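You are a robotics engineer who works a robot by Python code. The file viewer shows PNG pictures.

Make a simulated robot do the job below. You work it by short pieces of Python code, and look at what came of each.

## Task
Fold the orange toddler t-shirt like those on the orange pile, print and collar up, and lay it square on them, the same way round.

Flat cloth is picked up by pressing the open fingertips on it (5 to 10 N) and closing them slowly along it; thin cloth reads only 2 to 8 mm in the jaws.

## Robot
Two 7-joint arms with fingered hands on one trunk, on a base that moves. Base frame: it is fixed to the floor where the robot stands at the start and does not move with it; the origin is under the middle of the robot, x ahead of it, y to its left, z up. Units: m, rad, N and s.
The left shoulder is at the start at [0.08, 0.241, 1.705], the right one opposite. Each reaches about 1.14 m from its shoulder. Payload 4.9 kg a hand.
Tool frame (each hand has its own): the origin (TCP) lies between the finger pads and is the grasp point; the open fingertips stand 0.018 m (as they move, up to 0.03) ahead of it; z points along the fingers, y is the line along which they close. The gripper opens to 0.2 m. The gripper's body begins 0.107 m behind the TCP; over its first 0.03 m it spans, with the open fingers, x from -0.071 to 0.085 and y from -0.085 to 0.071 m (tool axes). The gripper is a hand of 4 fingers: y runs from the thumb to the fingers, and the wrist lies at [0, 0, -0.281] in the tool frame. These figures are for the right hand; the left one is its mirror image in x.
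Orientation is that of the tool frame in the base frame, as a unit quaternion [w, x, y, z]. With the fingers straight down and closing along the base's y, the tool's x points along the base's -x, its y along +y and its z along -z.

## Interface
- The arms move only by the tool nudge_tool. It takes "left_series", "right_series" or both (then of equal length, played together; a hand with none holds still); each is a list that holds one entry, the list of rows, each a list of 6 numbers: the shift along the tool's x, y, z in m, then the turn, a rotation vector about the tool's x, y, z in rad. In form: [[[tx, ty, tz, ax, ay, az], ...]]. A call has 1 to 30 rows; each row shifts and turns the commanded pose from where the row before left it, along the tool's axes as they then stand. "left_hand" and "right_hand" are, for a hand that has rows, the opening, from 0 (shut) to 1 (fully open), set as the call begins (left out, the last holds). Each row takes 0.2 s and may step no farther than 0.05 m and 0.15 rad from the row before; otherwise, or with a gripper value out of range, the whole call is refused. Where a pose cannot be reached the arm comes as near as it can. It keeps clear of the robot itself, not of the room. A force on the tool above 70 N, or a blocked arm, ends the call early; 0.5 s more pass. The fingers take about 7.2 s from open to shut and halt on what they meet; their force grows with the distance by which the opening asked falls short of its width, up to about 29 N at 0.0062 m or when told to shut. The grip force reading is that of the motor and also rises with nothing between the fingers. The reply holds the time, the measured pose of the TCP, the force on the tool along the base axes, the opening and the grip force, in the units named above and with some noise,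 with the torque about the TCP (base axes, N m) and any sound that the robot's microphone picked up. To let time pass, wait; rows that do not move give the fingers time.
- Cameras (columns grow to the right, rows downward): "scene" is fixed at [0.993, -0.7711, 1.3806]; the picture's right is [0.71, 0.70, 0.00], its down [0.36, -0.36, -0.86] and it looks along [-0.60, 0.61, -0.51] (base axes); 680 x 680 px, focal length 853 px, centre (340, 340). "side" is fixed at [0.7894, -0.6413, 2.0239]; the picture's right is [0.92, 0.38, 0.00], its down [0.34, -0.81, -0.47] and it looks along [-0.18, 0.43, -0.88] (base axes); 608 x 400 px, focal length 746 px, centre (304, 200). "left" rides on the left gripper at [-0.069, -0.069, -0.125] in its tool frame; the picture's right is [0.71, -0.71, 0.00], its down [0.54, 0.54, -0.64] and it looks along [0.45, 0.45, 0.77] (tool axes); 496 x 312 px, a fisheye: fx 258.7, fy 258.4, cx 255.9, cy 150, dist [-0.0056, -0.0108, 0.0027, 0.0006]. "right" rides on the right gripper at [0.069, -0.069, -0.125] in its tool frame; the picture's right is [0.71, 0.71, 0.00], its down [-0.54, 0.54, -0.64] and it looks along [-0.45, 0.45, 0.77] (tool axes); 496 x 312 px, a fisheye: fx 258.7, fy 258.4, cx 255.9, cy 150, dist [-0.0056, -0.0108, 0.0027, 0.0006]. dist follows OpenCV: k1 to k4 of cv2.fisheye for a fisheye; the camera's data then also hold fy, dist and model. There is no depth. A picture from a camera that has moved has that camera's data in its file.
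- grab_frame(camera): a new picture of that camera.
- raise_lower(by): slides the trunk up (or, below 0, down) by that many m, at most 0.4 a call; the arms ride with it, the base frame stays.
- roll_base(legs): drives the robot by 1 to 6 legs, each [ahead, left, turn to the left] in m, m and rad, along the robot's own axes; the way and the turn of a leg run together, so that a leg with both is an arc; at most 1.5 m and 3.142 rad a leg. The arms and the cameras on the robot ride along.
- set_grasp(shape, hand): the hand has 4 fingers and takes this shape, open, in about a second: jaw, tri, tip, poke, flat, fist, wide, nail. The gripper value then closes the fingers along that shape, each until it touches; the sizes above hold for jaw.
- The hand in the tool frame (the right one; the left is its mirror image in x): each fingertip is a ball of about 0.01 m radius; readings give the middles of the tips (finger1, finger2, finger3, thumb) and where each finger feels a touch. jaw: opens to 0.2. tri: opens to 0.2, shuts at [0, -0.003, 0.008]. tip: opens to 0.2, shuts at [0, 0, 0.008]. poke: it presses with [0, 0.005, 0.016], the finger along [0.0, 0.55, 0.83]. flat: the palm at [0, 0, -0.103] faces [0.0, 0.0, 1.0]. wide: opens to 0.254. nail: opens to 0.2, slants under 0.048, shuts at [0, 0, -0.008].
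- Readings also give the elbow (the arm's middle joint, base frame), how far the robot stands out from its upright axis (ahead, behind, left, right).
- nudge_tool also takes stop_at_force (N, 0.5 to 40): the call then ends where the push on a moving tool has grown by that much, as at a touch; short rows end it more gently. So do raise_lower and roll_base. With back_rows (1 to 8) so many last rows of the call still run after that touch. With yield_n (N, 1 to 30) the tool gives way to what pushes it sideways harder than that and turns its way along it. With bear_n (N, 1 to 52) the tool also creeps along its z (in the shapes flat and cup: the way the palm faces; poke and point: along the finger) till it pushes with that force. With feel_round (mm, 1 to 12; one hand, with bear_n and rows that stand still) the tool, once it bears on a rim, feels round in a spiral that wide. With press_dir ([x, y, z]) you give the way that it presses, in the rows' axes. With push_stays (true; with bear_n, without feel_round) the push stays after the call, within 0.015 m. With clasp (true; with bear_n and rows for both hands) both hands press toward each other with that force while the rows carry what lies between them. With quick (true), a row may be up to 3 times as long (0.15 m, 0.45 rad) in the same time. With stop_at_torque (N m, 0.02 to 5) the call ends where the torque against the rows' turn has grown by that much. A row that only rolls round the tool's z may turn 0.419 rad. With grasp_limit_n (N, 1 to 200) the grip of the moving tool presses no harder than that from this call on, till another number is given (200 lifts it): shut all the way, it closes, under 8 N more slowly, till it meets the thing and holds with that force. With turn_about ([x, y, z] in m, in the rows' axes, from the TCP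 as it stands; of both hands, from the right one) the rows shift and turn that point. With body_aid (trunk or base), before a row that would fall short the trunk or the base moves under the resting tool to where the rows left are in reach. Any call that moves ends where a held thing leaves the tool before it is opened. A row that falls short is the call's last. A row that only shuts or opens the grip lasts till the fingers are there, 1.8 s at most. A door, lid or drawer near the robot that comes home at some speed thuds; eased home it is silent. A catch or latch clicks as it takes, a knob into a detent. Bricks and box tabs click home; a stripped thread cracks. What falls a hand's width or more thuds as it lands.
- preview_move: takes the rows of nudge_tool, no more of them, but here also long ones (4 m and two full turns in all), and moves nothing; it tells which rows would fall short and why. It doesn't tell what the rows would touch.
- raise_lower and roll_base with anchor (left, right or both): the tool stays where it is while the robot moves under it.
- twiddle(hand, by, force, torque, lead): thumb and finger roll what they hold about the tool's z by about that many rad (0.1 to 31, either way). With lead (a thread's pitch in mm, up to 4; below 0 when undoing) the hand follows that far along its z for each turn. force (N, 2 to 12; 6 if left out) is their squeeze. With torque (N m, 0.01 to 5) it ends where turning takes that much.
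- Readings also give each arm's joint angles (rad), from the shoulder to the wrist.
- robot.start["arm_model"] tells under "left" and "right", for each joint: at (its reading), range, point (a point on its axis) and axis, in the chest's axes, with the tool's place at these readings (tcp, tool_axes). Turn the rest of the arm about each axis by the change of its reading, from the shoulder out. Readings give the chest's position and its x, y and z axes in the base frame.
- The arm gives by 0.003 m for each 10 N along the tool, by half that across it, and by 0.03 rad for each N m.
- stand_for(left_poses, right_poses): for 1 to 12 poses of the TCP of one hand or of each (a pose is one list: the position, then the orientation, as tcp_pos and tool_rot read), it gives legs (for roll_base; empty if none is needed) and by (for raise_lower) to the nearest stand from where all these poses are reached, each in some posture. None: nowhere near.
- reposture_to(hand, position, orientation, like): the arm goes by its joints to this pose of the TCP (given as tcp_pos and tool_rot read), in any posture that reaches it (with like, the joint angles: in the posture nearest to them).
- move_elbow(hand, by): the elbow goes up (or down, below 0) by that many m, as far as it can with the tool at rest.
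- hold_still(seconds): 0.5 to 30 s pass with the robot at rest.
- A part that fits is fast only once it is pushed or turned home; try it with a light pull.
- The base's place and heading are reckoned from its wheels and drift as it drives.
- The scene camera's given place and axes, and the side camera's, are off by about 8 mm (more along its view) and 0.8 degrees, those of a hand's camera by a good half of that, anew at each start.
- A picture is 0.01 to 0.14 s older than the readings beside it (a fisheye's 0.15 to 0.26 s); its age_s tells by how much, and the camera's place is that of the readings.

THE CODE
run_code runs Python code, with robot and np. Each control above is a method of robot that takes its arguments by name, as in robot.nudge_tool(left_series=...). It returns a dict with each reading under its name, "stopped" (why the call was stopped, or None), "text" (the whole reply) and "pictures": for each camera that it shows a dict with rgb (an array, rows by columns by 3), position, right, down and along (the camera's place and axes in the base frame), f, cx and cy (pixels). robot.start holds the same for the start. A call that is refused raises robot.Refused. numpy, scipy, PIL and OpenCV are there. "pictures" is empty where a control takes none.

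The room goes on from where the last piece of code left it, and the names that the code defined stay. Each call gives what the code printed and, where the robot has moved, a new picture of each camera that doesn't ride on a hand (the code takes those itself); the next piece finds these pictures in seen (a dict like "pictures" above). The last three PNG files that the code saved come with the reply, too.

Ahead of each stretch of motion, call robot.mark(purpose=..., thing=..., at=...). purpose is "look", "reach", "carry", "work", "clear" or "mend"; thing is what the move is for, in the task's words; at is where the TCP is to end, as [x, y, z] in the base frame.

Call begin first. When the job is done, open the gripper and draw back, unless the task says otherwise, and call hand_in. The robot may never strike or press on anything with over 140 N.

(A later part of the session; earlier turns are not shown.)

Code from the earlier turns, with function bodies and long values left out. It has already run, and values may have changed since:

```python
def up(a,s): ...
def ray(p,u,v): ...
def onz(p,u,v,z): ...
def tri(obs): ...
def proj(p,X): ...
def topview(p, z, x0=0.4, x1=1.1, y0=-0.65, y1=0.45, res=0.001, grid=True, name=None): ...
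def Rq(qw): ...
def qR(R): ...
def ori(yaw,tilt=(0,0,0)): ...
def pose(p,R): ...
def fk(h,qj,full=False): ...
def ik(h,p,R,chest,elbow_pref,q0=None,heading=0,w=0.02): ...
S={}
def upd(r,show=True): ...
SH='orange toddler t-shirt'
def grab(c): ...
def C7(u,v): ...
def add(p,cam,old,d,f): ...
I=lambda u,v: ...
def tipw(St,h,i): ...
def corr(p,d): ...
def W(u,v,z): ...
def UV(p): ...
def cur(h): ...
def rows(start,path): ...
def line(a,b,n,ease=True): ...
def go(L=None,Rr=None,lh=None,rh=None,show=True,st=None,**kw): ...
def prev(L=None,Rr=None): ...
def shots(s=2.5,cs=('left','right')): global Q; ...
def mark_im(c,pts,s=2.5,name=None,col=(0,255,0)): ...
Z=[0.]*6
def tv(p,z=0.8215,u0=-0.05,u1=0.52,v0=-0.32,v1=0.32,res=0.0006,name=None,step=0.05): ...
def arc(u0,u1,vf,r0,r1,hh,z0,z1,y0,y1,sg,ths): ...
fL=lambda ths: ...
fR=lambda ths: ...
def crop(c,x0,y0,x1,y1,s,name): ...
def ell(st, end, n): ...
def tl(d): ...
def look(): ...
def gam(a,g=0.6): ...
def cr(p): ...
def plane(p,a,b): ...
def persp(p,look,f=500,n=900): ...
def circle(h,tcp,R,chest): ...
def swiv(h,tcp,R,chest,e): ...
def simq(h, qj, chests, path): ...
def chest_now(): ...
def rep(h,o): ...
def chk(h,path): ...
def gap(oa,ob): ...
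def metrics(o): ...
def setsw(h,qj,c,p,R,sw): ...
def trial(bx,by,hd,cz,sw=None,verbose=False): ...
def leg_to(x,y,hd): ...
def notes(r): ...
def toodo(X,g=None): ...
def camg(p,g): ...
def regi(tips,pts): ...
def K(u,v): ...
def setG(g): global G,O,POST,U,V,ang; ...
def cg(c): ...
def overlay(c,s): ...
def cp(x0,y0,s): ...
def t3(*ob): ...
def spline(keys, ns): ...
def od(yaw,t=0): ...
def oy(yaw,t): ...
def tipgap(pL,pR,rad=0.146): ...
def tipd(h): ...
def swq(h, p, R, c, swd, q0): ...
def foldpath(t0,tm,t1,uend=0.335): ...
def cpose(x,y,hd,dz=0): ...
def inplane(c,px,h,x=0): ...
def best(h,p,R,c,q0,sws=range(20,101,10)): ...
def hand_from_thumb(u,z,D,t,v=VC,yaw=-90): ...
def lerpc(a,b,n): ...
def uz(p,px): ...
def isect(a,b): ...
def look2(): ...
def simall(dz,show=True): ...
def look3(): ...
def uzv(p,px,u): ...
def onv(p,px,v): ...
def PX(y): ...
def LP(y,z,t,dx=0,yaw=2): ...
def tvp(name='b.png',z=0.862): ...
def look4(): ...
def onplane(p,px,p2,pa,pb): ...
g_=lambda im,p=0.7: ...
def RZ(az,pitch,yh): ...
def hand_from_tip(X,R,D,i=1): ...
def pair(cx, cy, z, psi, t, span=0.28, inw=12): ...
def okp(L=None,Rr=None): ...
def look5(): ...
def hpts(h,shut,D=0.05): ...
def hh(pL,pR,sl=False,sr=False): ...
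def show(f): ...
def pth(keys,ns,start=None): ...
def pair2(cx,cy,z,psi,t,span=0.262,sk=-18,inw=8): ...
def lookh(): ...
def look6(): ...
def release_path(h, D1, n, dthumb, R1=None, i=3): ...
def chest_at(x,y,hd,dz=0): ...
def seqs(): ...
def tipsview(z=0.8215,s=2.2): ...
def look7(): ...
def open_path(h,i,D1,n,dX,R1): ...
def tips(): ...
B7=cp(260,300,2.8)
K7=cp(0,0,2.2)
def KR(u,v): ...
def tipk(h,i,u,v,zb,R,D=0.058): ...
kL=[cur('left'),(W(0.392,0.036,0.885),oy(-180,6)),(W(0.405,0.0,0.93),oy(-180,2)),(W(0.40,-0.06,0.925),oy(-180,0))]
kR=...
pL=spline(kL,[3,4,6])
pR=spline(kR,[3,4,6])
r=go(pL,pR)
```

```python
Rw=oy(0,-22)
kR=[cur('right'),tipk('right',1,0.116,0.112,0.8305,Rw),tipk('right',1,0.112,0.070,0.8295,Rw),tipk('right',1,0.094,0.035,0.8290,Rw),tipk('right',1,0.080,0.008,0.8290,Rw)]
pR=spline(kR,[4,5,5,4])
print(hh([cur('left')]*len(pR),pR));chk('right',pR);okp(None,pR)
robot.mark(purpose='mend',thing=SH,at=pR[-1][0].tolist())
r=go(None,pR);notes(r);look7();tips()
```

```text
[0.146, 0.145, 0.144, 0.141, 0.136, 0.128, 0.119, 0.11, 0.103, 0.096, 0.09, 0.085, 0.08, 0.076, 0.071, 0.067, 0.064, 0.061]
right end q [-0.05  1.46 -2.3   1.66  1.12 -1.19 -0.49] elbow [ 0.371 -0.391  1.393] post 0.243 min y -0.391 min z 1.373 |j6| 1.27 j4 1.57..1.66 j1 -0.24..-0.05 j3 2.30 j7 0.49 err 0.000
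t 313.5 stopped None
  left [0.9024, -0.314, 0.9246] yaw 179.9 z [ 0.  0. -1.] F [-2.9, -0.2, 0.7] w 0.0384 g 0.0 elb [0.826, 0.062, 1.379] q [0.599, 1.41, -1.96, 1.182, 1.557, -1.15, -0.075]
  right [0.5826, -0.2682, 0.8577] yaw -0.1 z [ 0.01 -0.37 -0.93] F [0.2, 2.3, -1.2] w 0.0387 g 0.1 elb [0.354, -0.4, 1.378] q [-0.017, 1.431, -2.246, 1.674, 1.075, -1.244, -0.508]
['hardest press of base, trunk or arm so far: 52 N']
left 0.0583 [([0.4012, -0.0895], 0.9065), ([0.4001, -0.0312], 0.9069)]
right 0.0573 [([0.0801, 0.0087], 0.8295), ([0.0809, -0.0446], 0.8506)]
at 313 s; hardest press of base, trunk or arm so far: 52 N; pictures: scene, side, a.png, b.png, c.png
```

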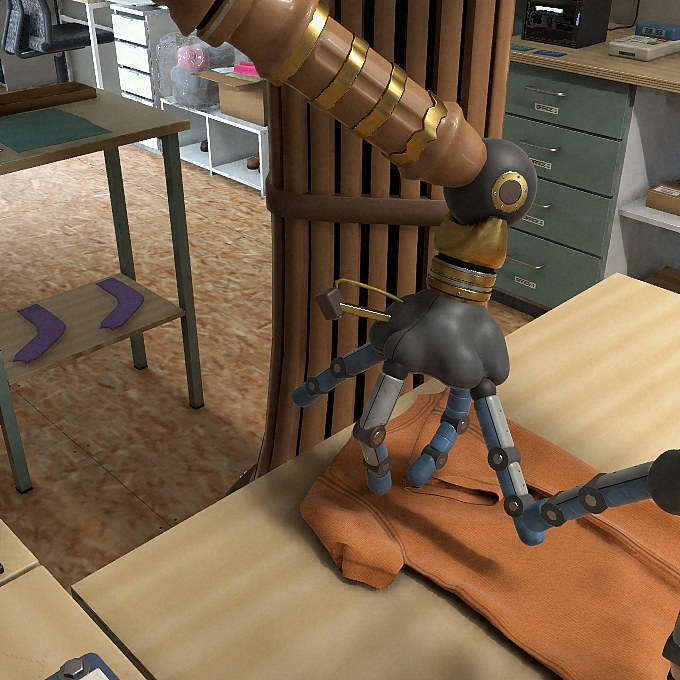

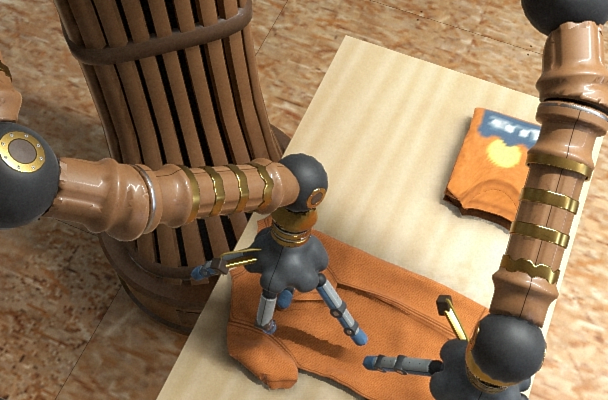

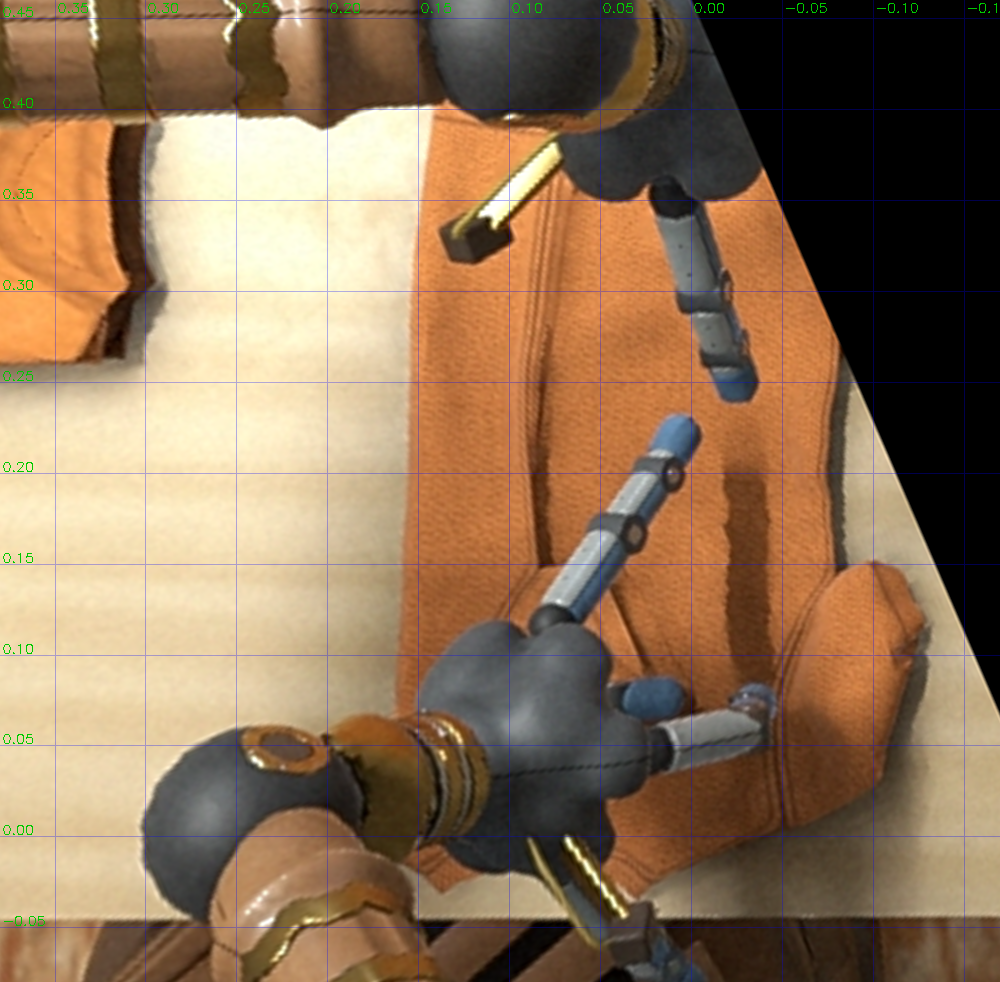

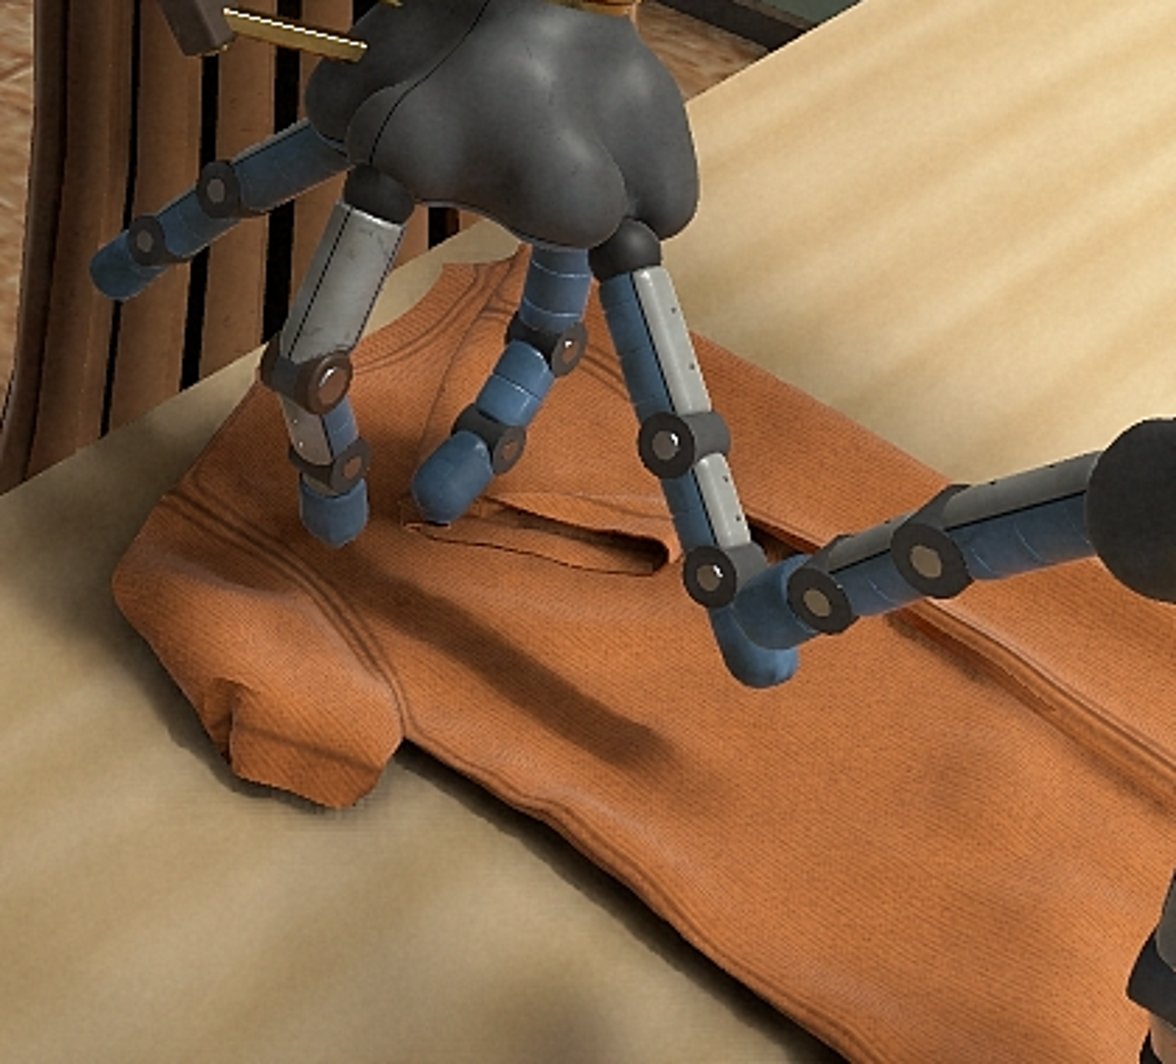

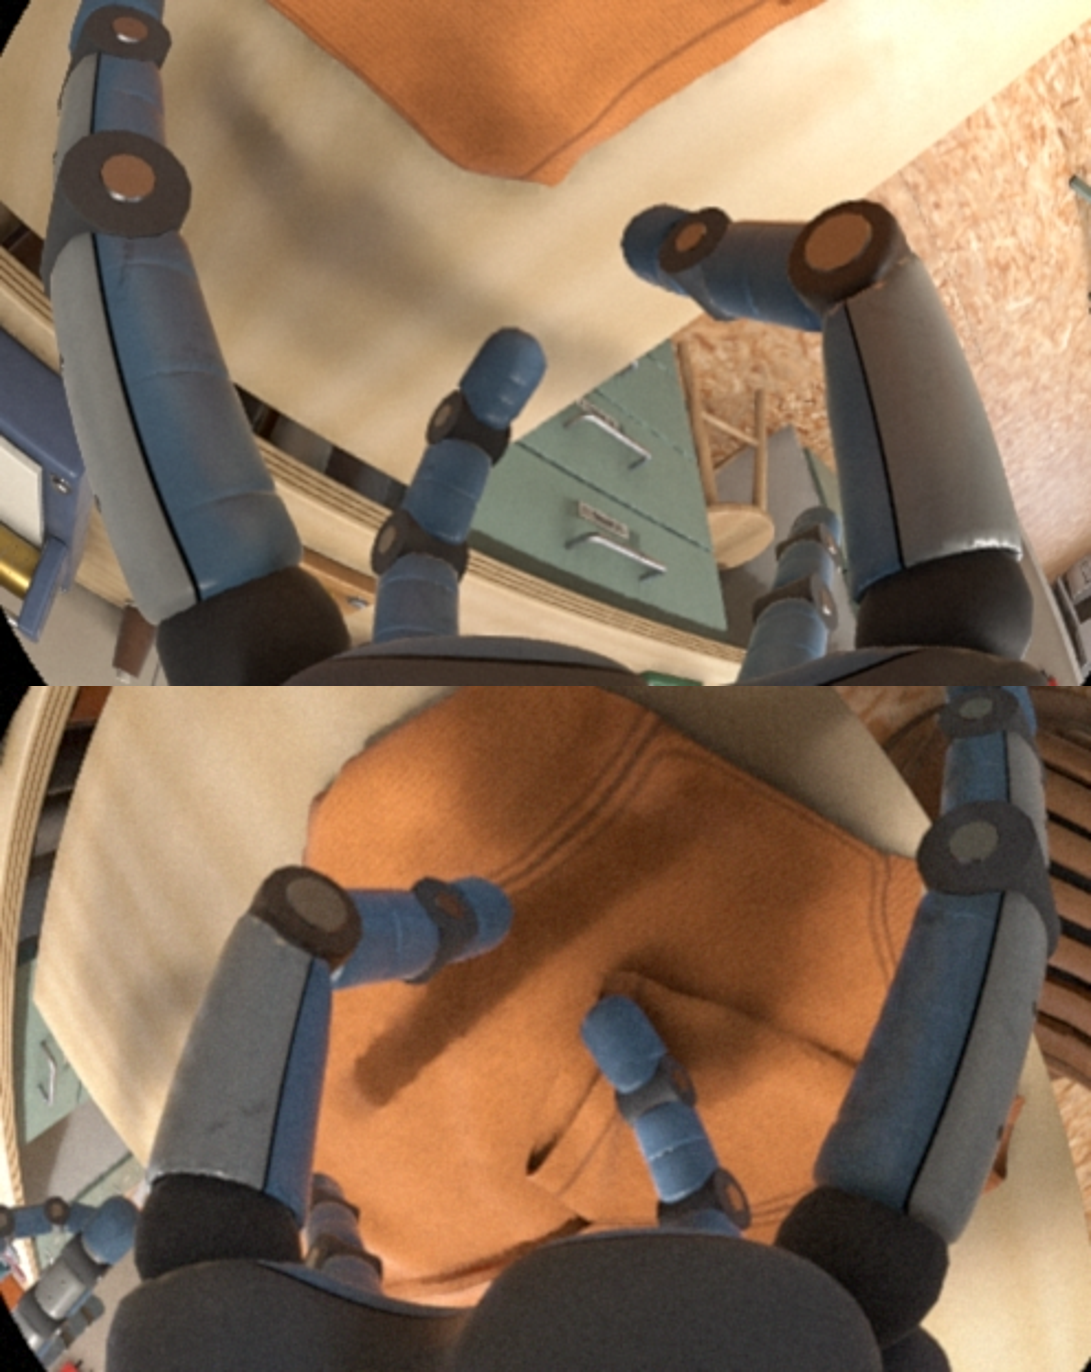

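```python
tv(Q['left'],z=0.826,u0=0.2,u1=0.46,v0=-0.15,v1=0.16,res=0.0003,name='a.png')
up(g_(Q['left']['rgb'][0:120,120:330],0.9),5).save('b.png');print(Q['left']['position'])
up(g_(Q['right']['rgb'][0:312,0:200],0.8),4).save('c.png')
```

```text
[ 0.82889342 -0.24636967  1.0480228 ]
at 313 s; hardest press of base, trunk or arm so far: 52 N; pictures: a.png, b.png, c.png
```

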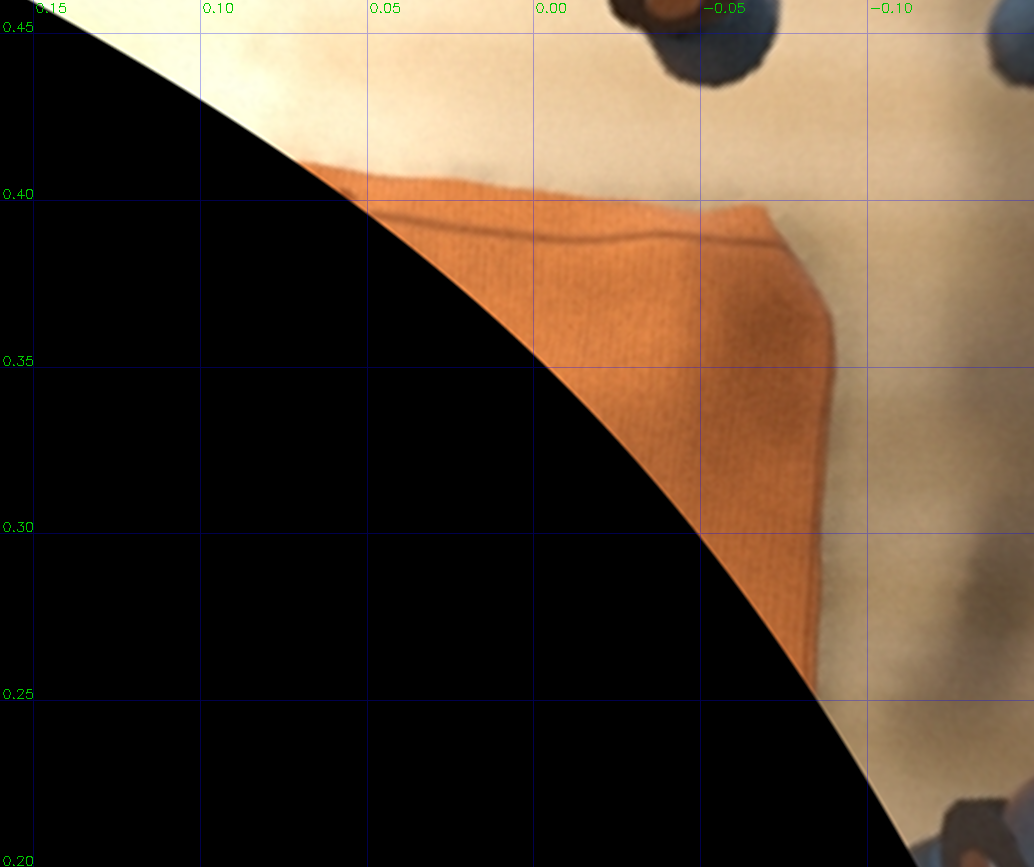

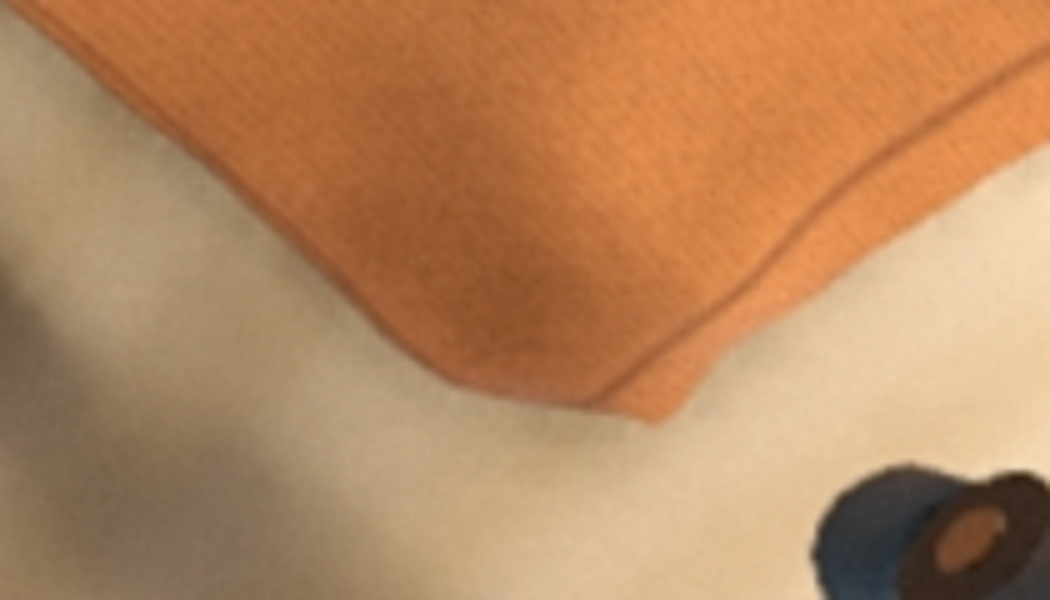

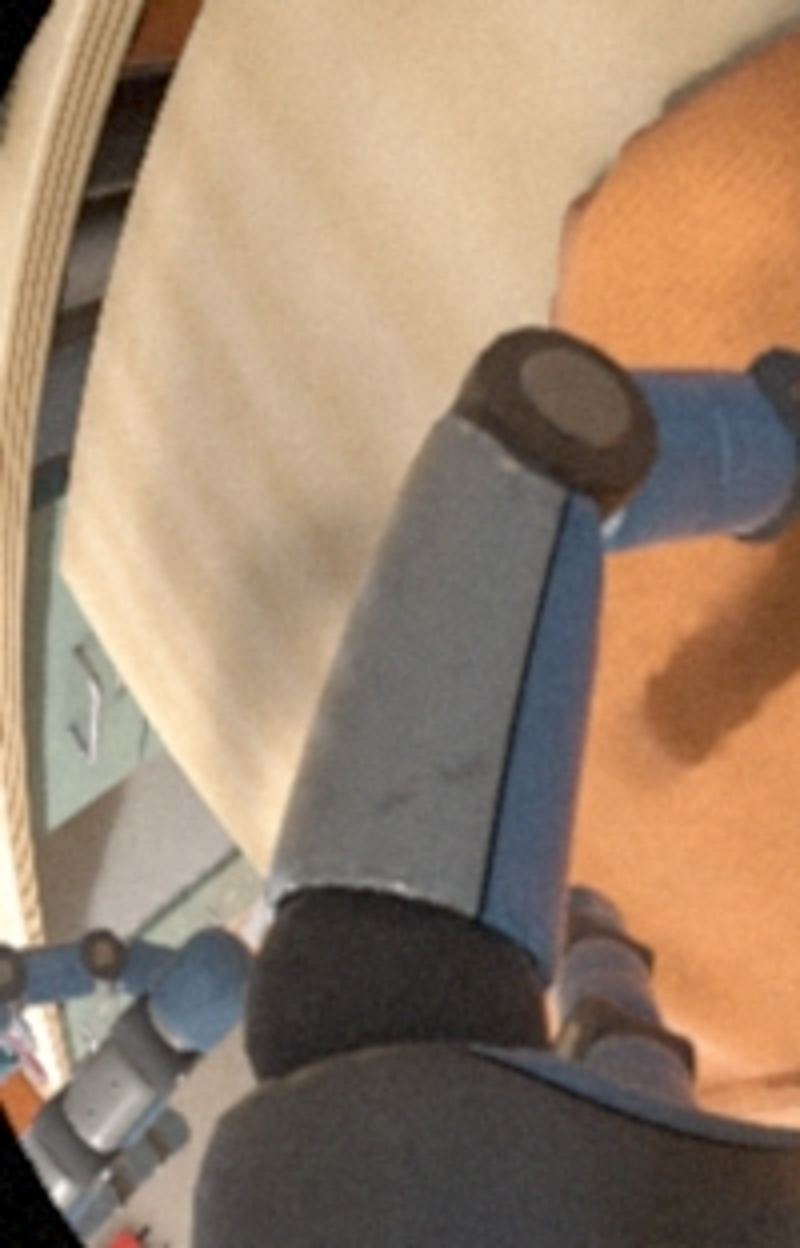

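```python
aL=(W(0.364,-0.086,0.872),oy(-180,0));aR=(W(0.072,-0.114,0.876),oy(-16,0))
pR=spline([cur('right'),tipk('right',1,0.078,0.004,0.850,oy(-2,-19)),(W(0.068,-0.09,0.895),oy(-13,-4)),aR],[3,7,4])
pL=[cur('left')]*4+spline([cur('left'),aL],[10])
oL=chk('left',pL);oR=chk('right',pR);print(hh(pL,pR),gap(oL,oR))
assert min(hh(pL,pR))>0.015
okp(pL,pR)
robot.mark(purpose='reach',thing=SH,at=W(0.072,-0.114,0.84).tolist())
r=go(pL,pR);notes(r);look7();tipsview();tips()
```

```text
left end q [ 0.5   1.32 -1.98  1.07  1.53 -1.1  -0.06] elbow [0.805 0.025 1.341] post 0.520 min y 0.025 min z 1.341 |j6| 1.15 j4 1.07..1.15 j1 0.50..0.58 j3 1.98 j7 0.09 err 0.000
right end q [ 0.32  1.41 -2.12  1.56  1.4  -1.03 -0.84] elbow [ 0.241 -0.483  1.376] post 0.200 min y -0.483 min z 1.376 |j6| 1.23 j4 1.56..1.70 j1 -0.01..0.32 j3 2.25 j7 0.84 err 0.000
[0.055, 0.049, 0.043, 0.036, 0.024, 0.013, 0.008, 0.01, 0.017, 0.025, 0.03, 0.035, 0.039, 0.043] 0.293
Traceback (most recent call last):
  File "code149", line 5, in <module>
    assert min(hh(pL,pR))>0.015
           ^^^^^^^^^^^^^^^^^^^^
AssertionError
at 313 s; hardest press of base, trunk or arm so far: 52 N; pictures: none, as the robot has not moved
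```

```python
pR=spline([cur('right'),tipk('right',1,0.074,0.0,0.848,oy(-3,-18)),(W(0.060,-0.095,0.885),oy(-14,-4)),aR],[3,7,5])
pL=[cur('left')]*7+spline([cur('left'),aL],[8])
print(hh(pL,pR))
assert min(hh(pL,pR))>0.015
okp(pL,pR)
robot.mark(purpose='reach',thing=SH,at=W(0.072,-0.114,0.84).tolist())
r=go(pL,pR);notes(r);look7();tipsview();tips()
```

```text
[0.055, 0.048, 0.043, 0.038, 0.035, 0.036, 0.041, 0.042, 0.045, 0.048, 0.047, 0.046, 0.045, 0.044, 0.043]
t 316.9 stopped None
  left [0.8663, -0.3398, 0.8716] yaw 179.9 z [ 0.  0. -1.] F [-1.5, 0.4, -0.7] w 0.0384 g 0.1 elb [0.803, 0.029, 1.344] q [0.511, 1.33, -1.976, 1.098, 1.52, -1.105, -0.042]
  right [0.5745, -0.3681, 0.8757] yaw -16.1 z [-0.   -0.01 -1.  ] F [-1.4, -0.1, 0.6] w 0.0387 g 0.0 elb [0.238, -0.483, 1.378] q [0.318, 1.419, -2.115, 1.571, 1.382, -1.033, -0.817]
['hardest press of base, trunk or arm so far: 52 N']
left 0.0583 [([0.3651, -0.1154], 0.8535), ([0.364, -0.0571], 0.8539)]
right 0.0573 [([0.0801, -0.0873], 0.8574), ([0.0651, -0.1426], 0.8577)]
at 317 s; hardest press of base, trunk or arm so far: 52 N; pictures: scene, side, a.png, b.png, c.png
```

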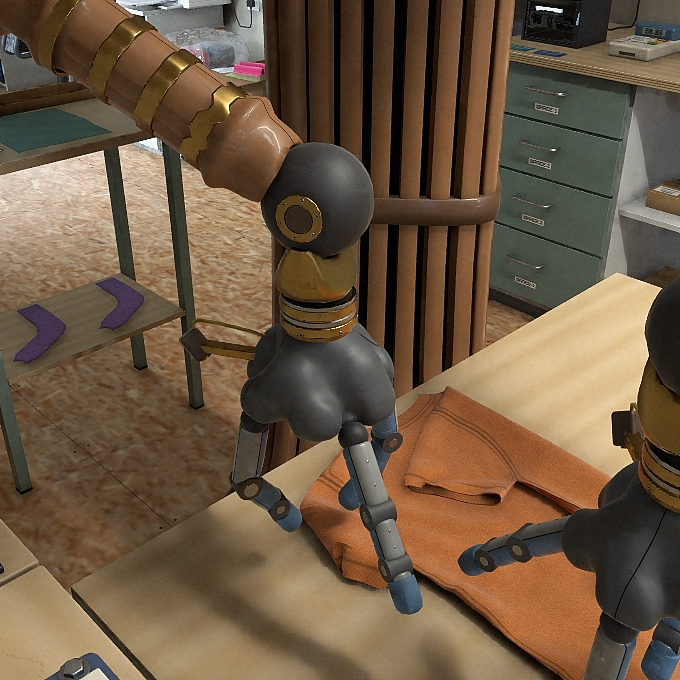

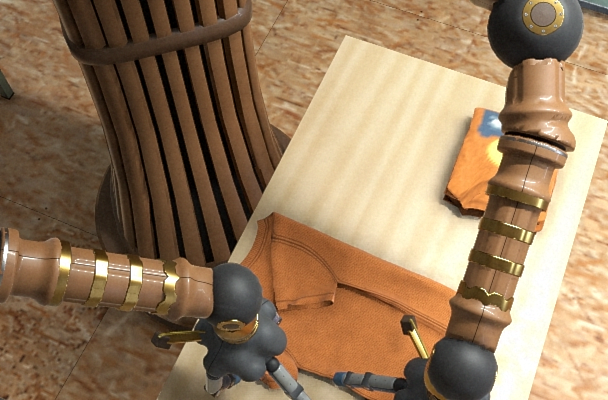

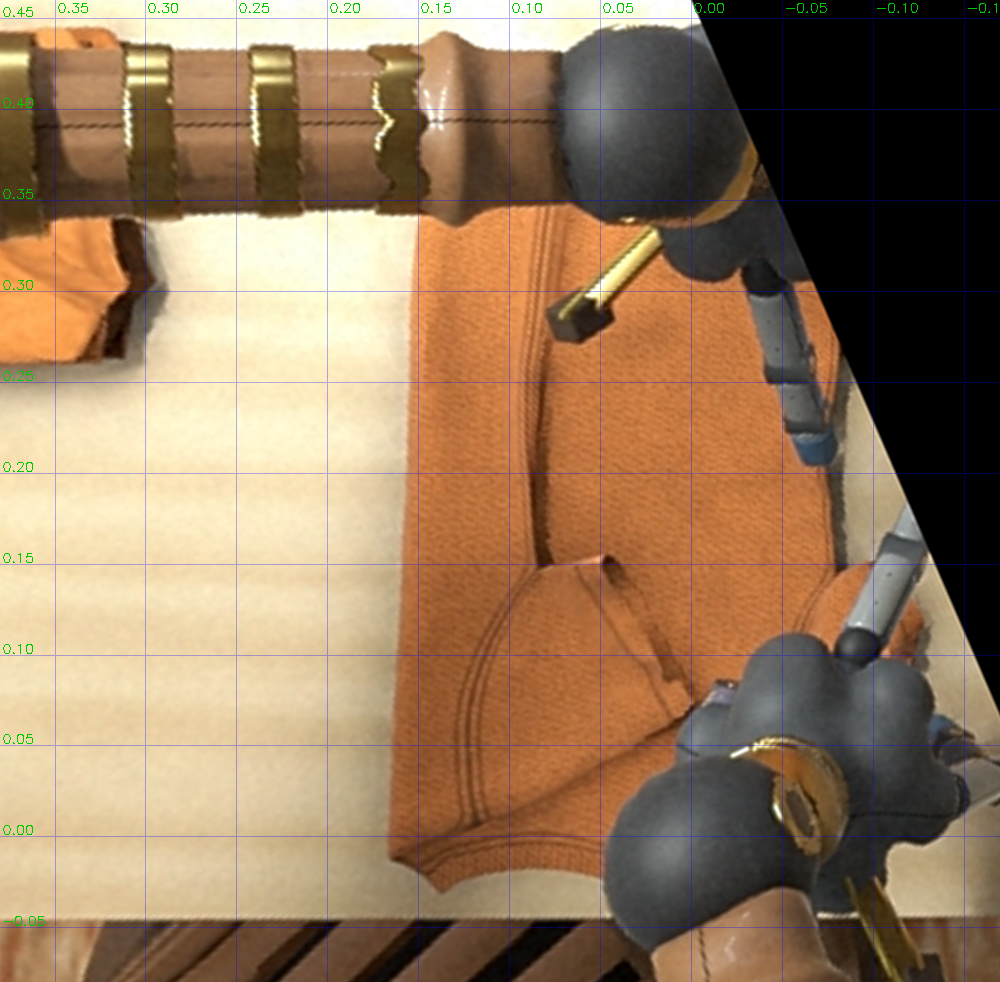

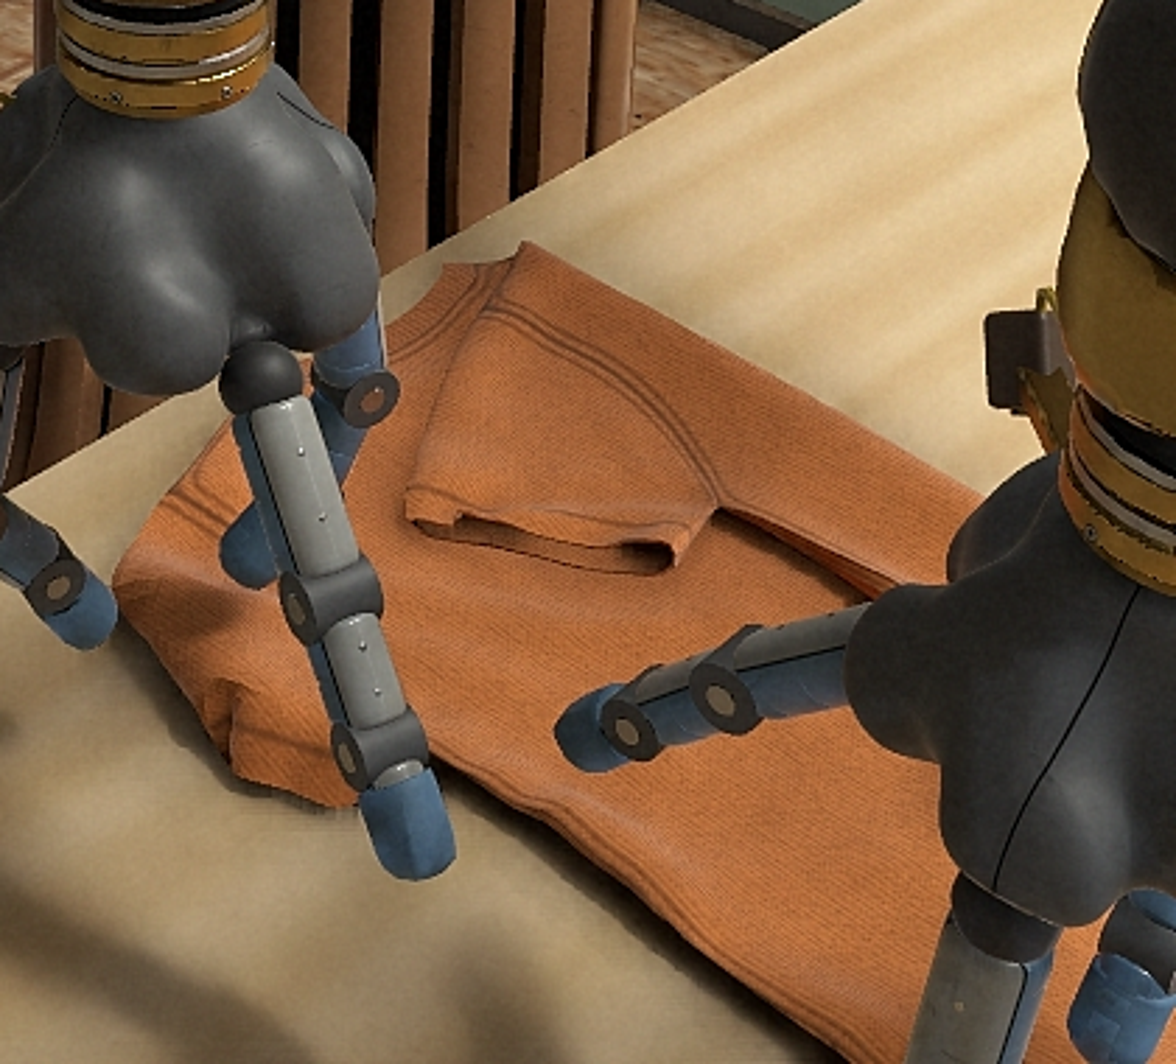

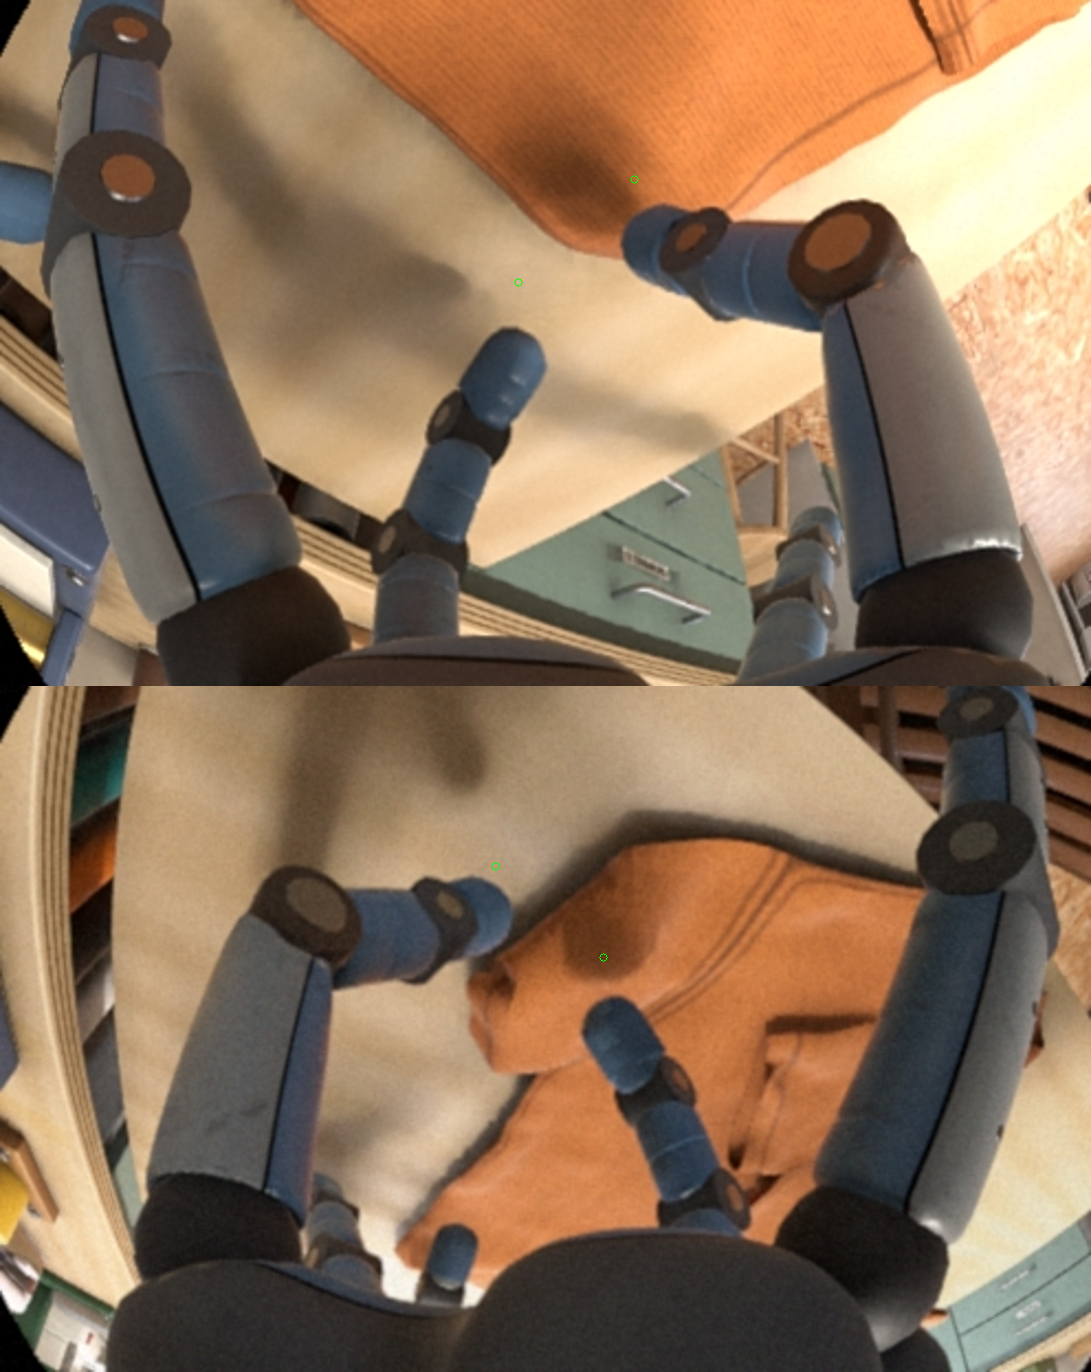

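```python
a=(W(0.362,-0.084,0.848),oy(-180,-3));b=(W(0.073,-0.112,0.850),oy(-16,4))
r=go(line(cur('left'),a,3,False)+[a]*9,line(cur('right'),b,3,False)+[b]*9,bear_n=7.5)
robot.mark(purpose='work',thing=SH,at=W(0.078,-0.094,0.84).tolist())
r=upd(robot.nudge_tool(left_series=[[[0,-0.0026,0,0,0,0]]*7+[Z]*3],right_series=[[[0,0.0026,0,0,0,0]]*7+[Z]*3],left_hand=0,right_hand=0,bear_n=7.5));notes(r)
print(tipd('left'),tipd('right'),UV(S['left_tcp_pos']),UV(S['right_tcp_pos']))
look7()
```

```text
t 319.8 stopped None
  left [0.8644, -0.3376, 0.8405] yaw 179.9 z [-0.    0.05 -1.  ] F [-1.1, 1.3, 7.0] w 0.0352 g 0.1 elb [0.784, 0.009, 1.32] q [0.45, 1.272, -1.965, 0.972, 1.524, -1.133, -0.099]
  right [0.574, -0.3641, 0.8437] yaw -16.1 z [ 0.02  0.07 -1.  ] F [-0.6, 0.3, 3.7] w 0.0387 g 0.3 elb [0.227, -0.479, 1.346] q [0.337, 1.344, -2.103, 1.496, 1.414, -0.991, -0.92]
t 322.3 stopped None
  left [0.8639, -0.3204, 0.8416] yaw 179.9 z [-0.    0.05 -1.  ] F [-1.6, -1.3, 5.7] w 0.0 g 29.1 elb [0.796, 0.029, 1.323] q [0.504, 1.279, -1.977, 1.052, 1.496, -1.124, -0.065]
  right [0.5801, -0.3469, 0.8439] yaw -16.1 z [ 0.02  0.07 -1.  ] F [-1.0, -1.1, 8.2] w 0.0 g 29.5 elb [0.235, -0.475, 1.343] q [0.316, 1.337, -2.096, 1.504, 1.398, -1.0, -0.885]
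['left_touch: [-, [0.0007, 0.0107, 0.0209], -, -]', 'hardest press of base, trunk or arm so far: 52 N']
0.0189 0.0176 [ 0.3618 -0.0667] [ 0.078  -0.0938]
at 322 s; hardest press of base, trunk or arm so far: 52 N; pictures: scene, side, a.png, b.png, c.png
```

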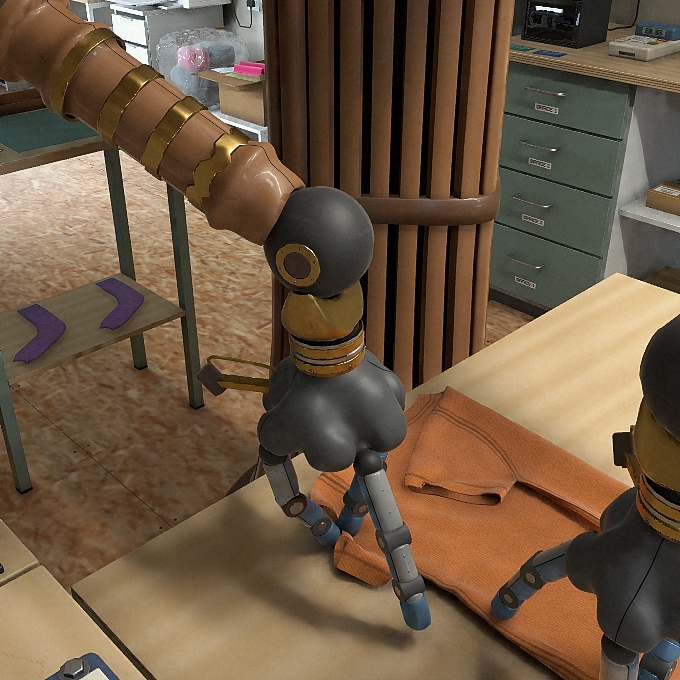

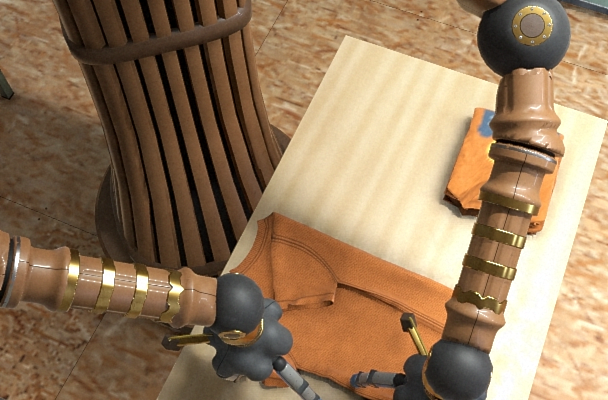

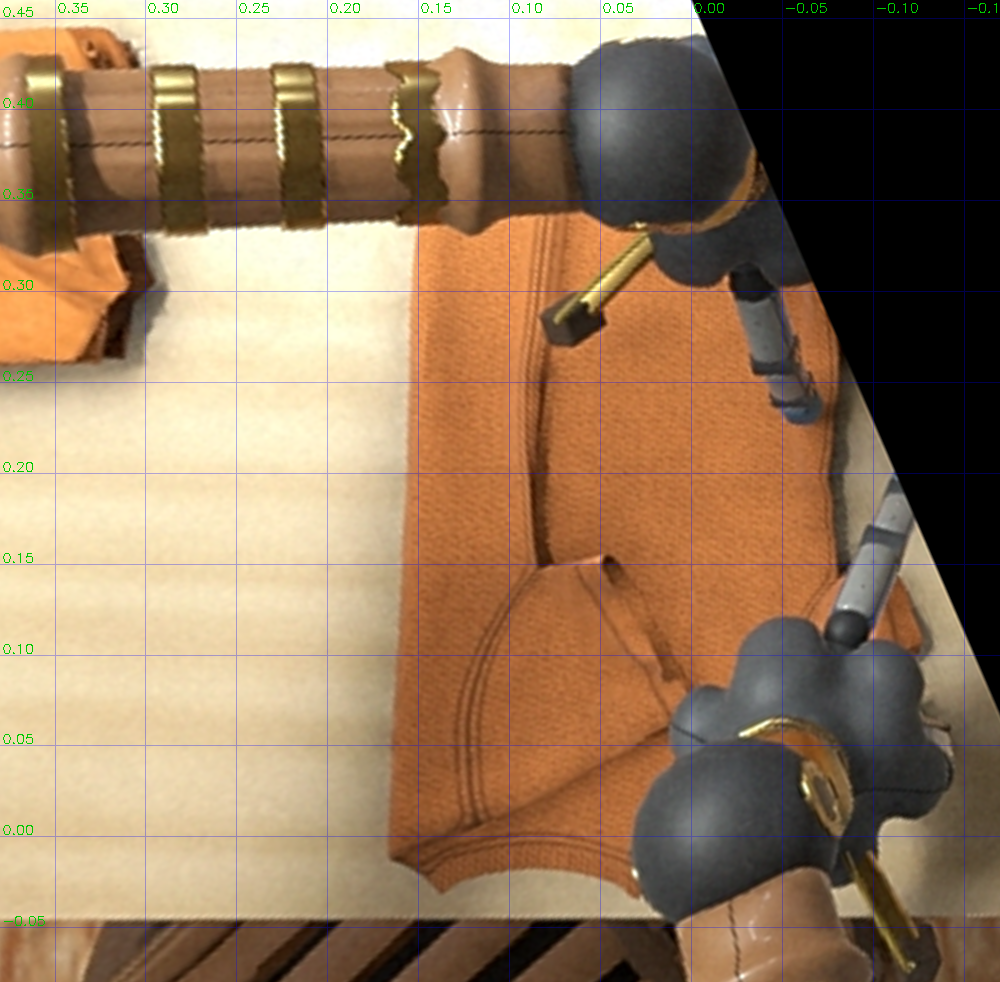

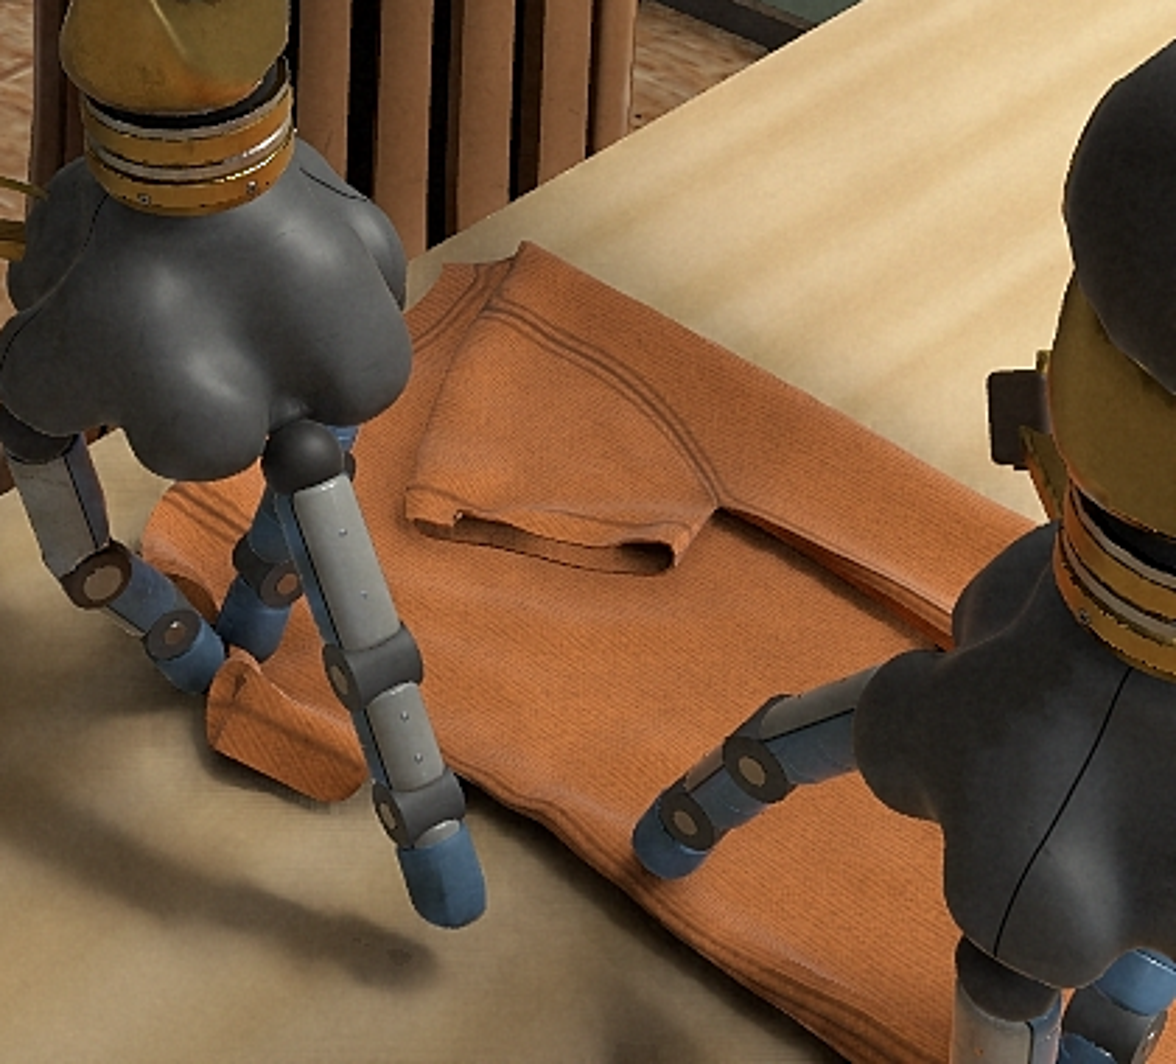

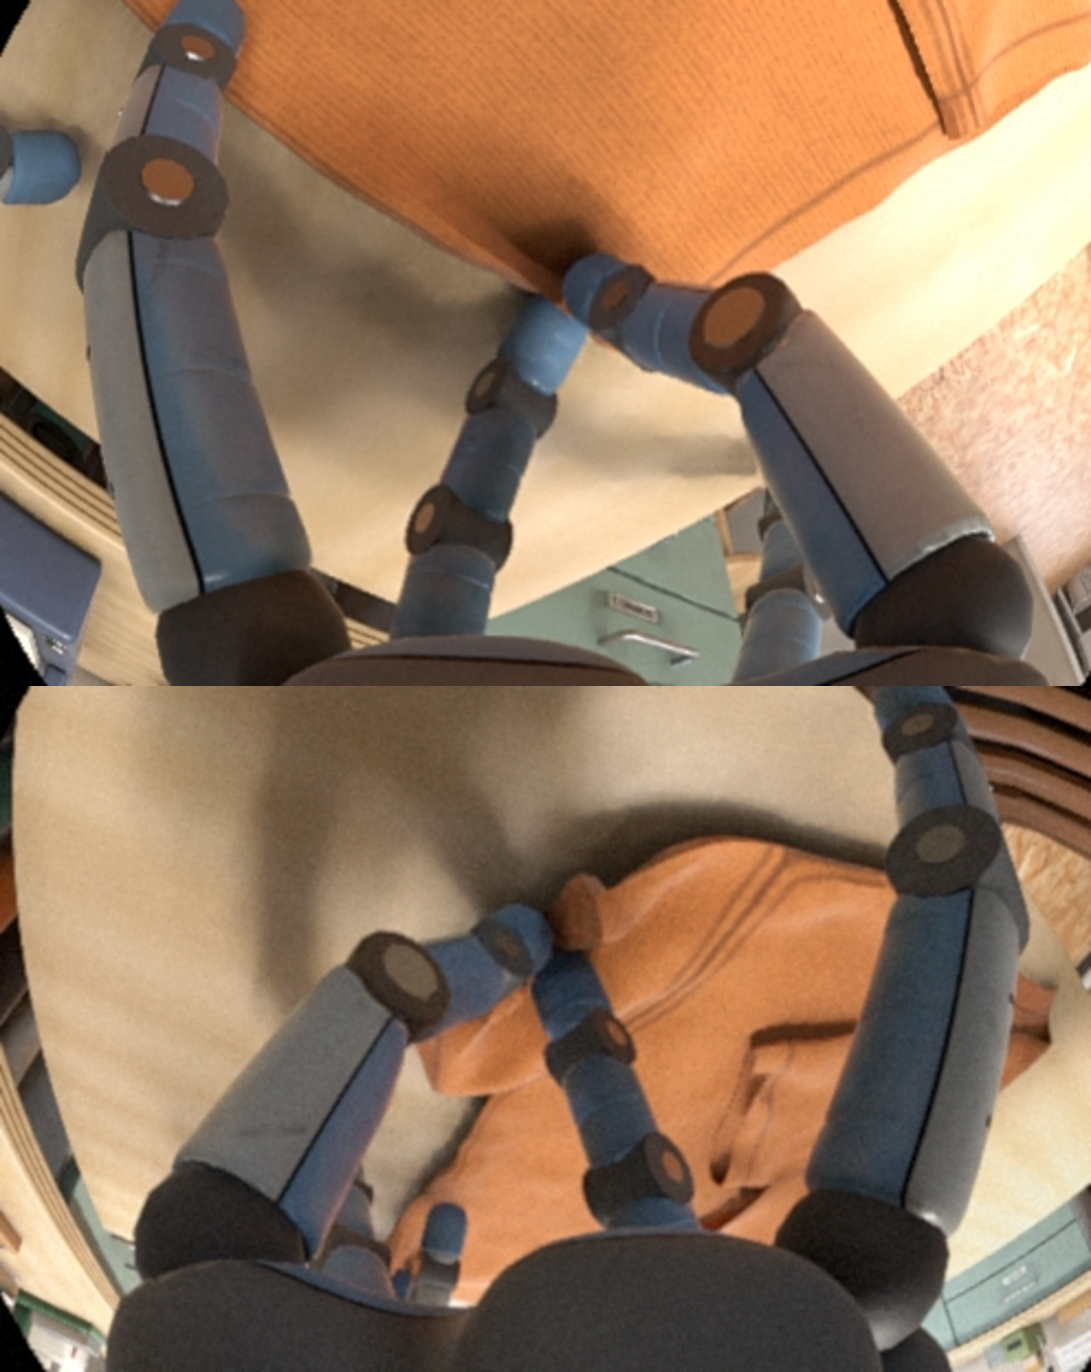

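```python
ns=[6,6,6,6]
kL=[(W(0.3625,-0.052,0.860),oy(-180,5)),(W(0.364,-0.025,0.869),oy(-180,18)),(W(0.365,0.000,0.864),oy(-180,30)),(W(0.366,0.019,0.855),oy(-180,40))]
kR=[(W(0.079,-0.067,0.886),oy(-12,-6)),(W(0.082,-0.008,0.907),oy(-3,-19)),(W(0.085,0.047,0.892),oy(6,-31)),(W(0.087,0.080,0.863),oy(12,-41))]
pL=spline([cur('left')]+kL,ns);pR=spline([cur('right')]+kR,ns)
a=chk('left',pL);b=chk('right',pR);print(gap(a,b),min(hh(pL,pR,True,True)));okp(pL,pR);assert min(hh(pL,pR,True,True))>0.015
robot.mark(purpose='work',thing=SH,at=kR[-1][0].tolist())
r=go(pL[:22],pR[:22]);notes(r);print(tipd('left'),tipd('right'));look7()
```

```text
left end q [ 1.18  1.17 -2.1   1.6   1.18 -0.41 -0.11] elbow [0.814 0.304 1.272] post 0.522 min y 0.024 min z 1.272 |j6| 1.13 j4 1.02..1.60 j1 0.49..1.18 j3 2.10 j7 0.11 err 0.000
right end q [-0.36  1.38 -2.32  1.65  0.96 -1.52 -0.34] elbow [ 0.439 -0.276  1.356] post 0.205 min y -0.473 min z 1.341 |j6| 1.52 j4 1.49..1.74 j1 -0.36..0.32 j3 2.32 j7 0.91 err 0.000
0.276 0.034
t 327.4 stopped None
  left [0.8685, -0.2398, 0.8558] yaw 179.9 z [-0.  -0.6 -0.8] F [-1.7, 1.4, -1.7] w 0.0 g 28.9 elb [0.816, 0.293, 1.279] q [1.148, 1.182, -2.073, 1.606, 1.148, -0.482, -0.054]
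  right [0.5888, -0.1817, 0.8716] yaw 9.8 z [ 0.11 -0.61 -0.79] F [0.4, 0.7, 0.4] w 0.0 g 28.9 elb [0.423, -0.302, 1.359] q [-0.291, 1.386, -2.276, 1.681, 0.958, -1.522, -0.361]
['hardest press of base, trunk or arm so far: 52 N']
0.0162 0.0176
at 328 s; hardest press of base, trunk or arm so far: 52 N; pictures: scene, side, a.png, b.png, c.png
```

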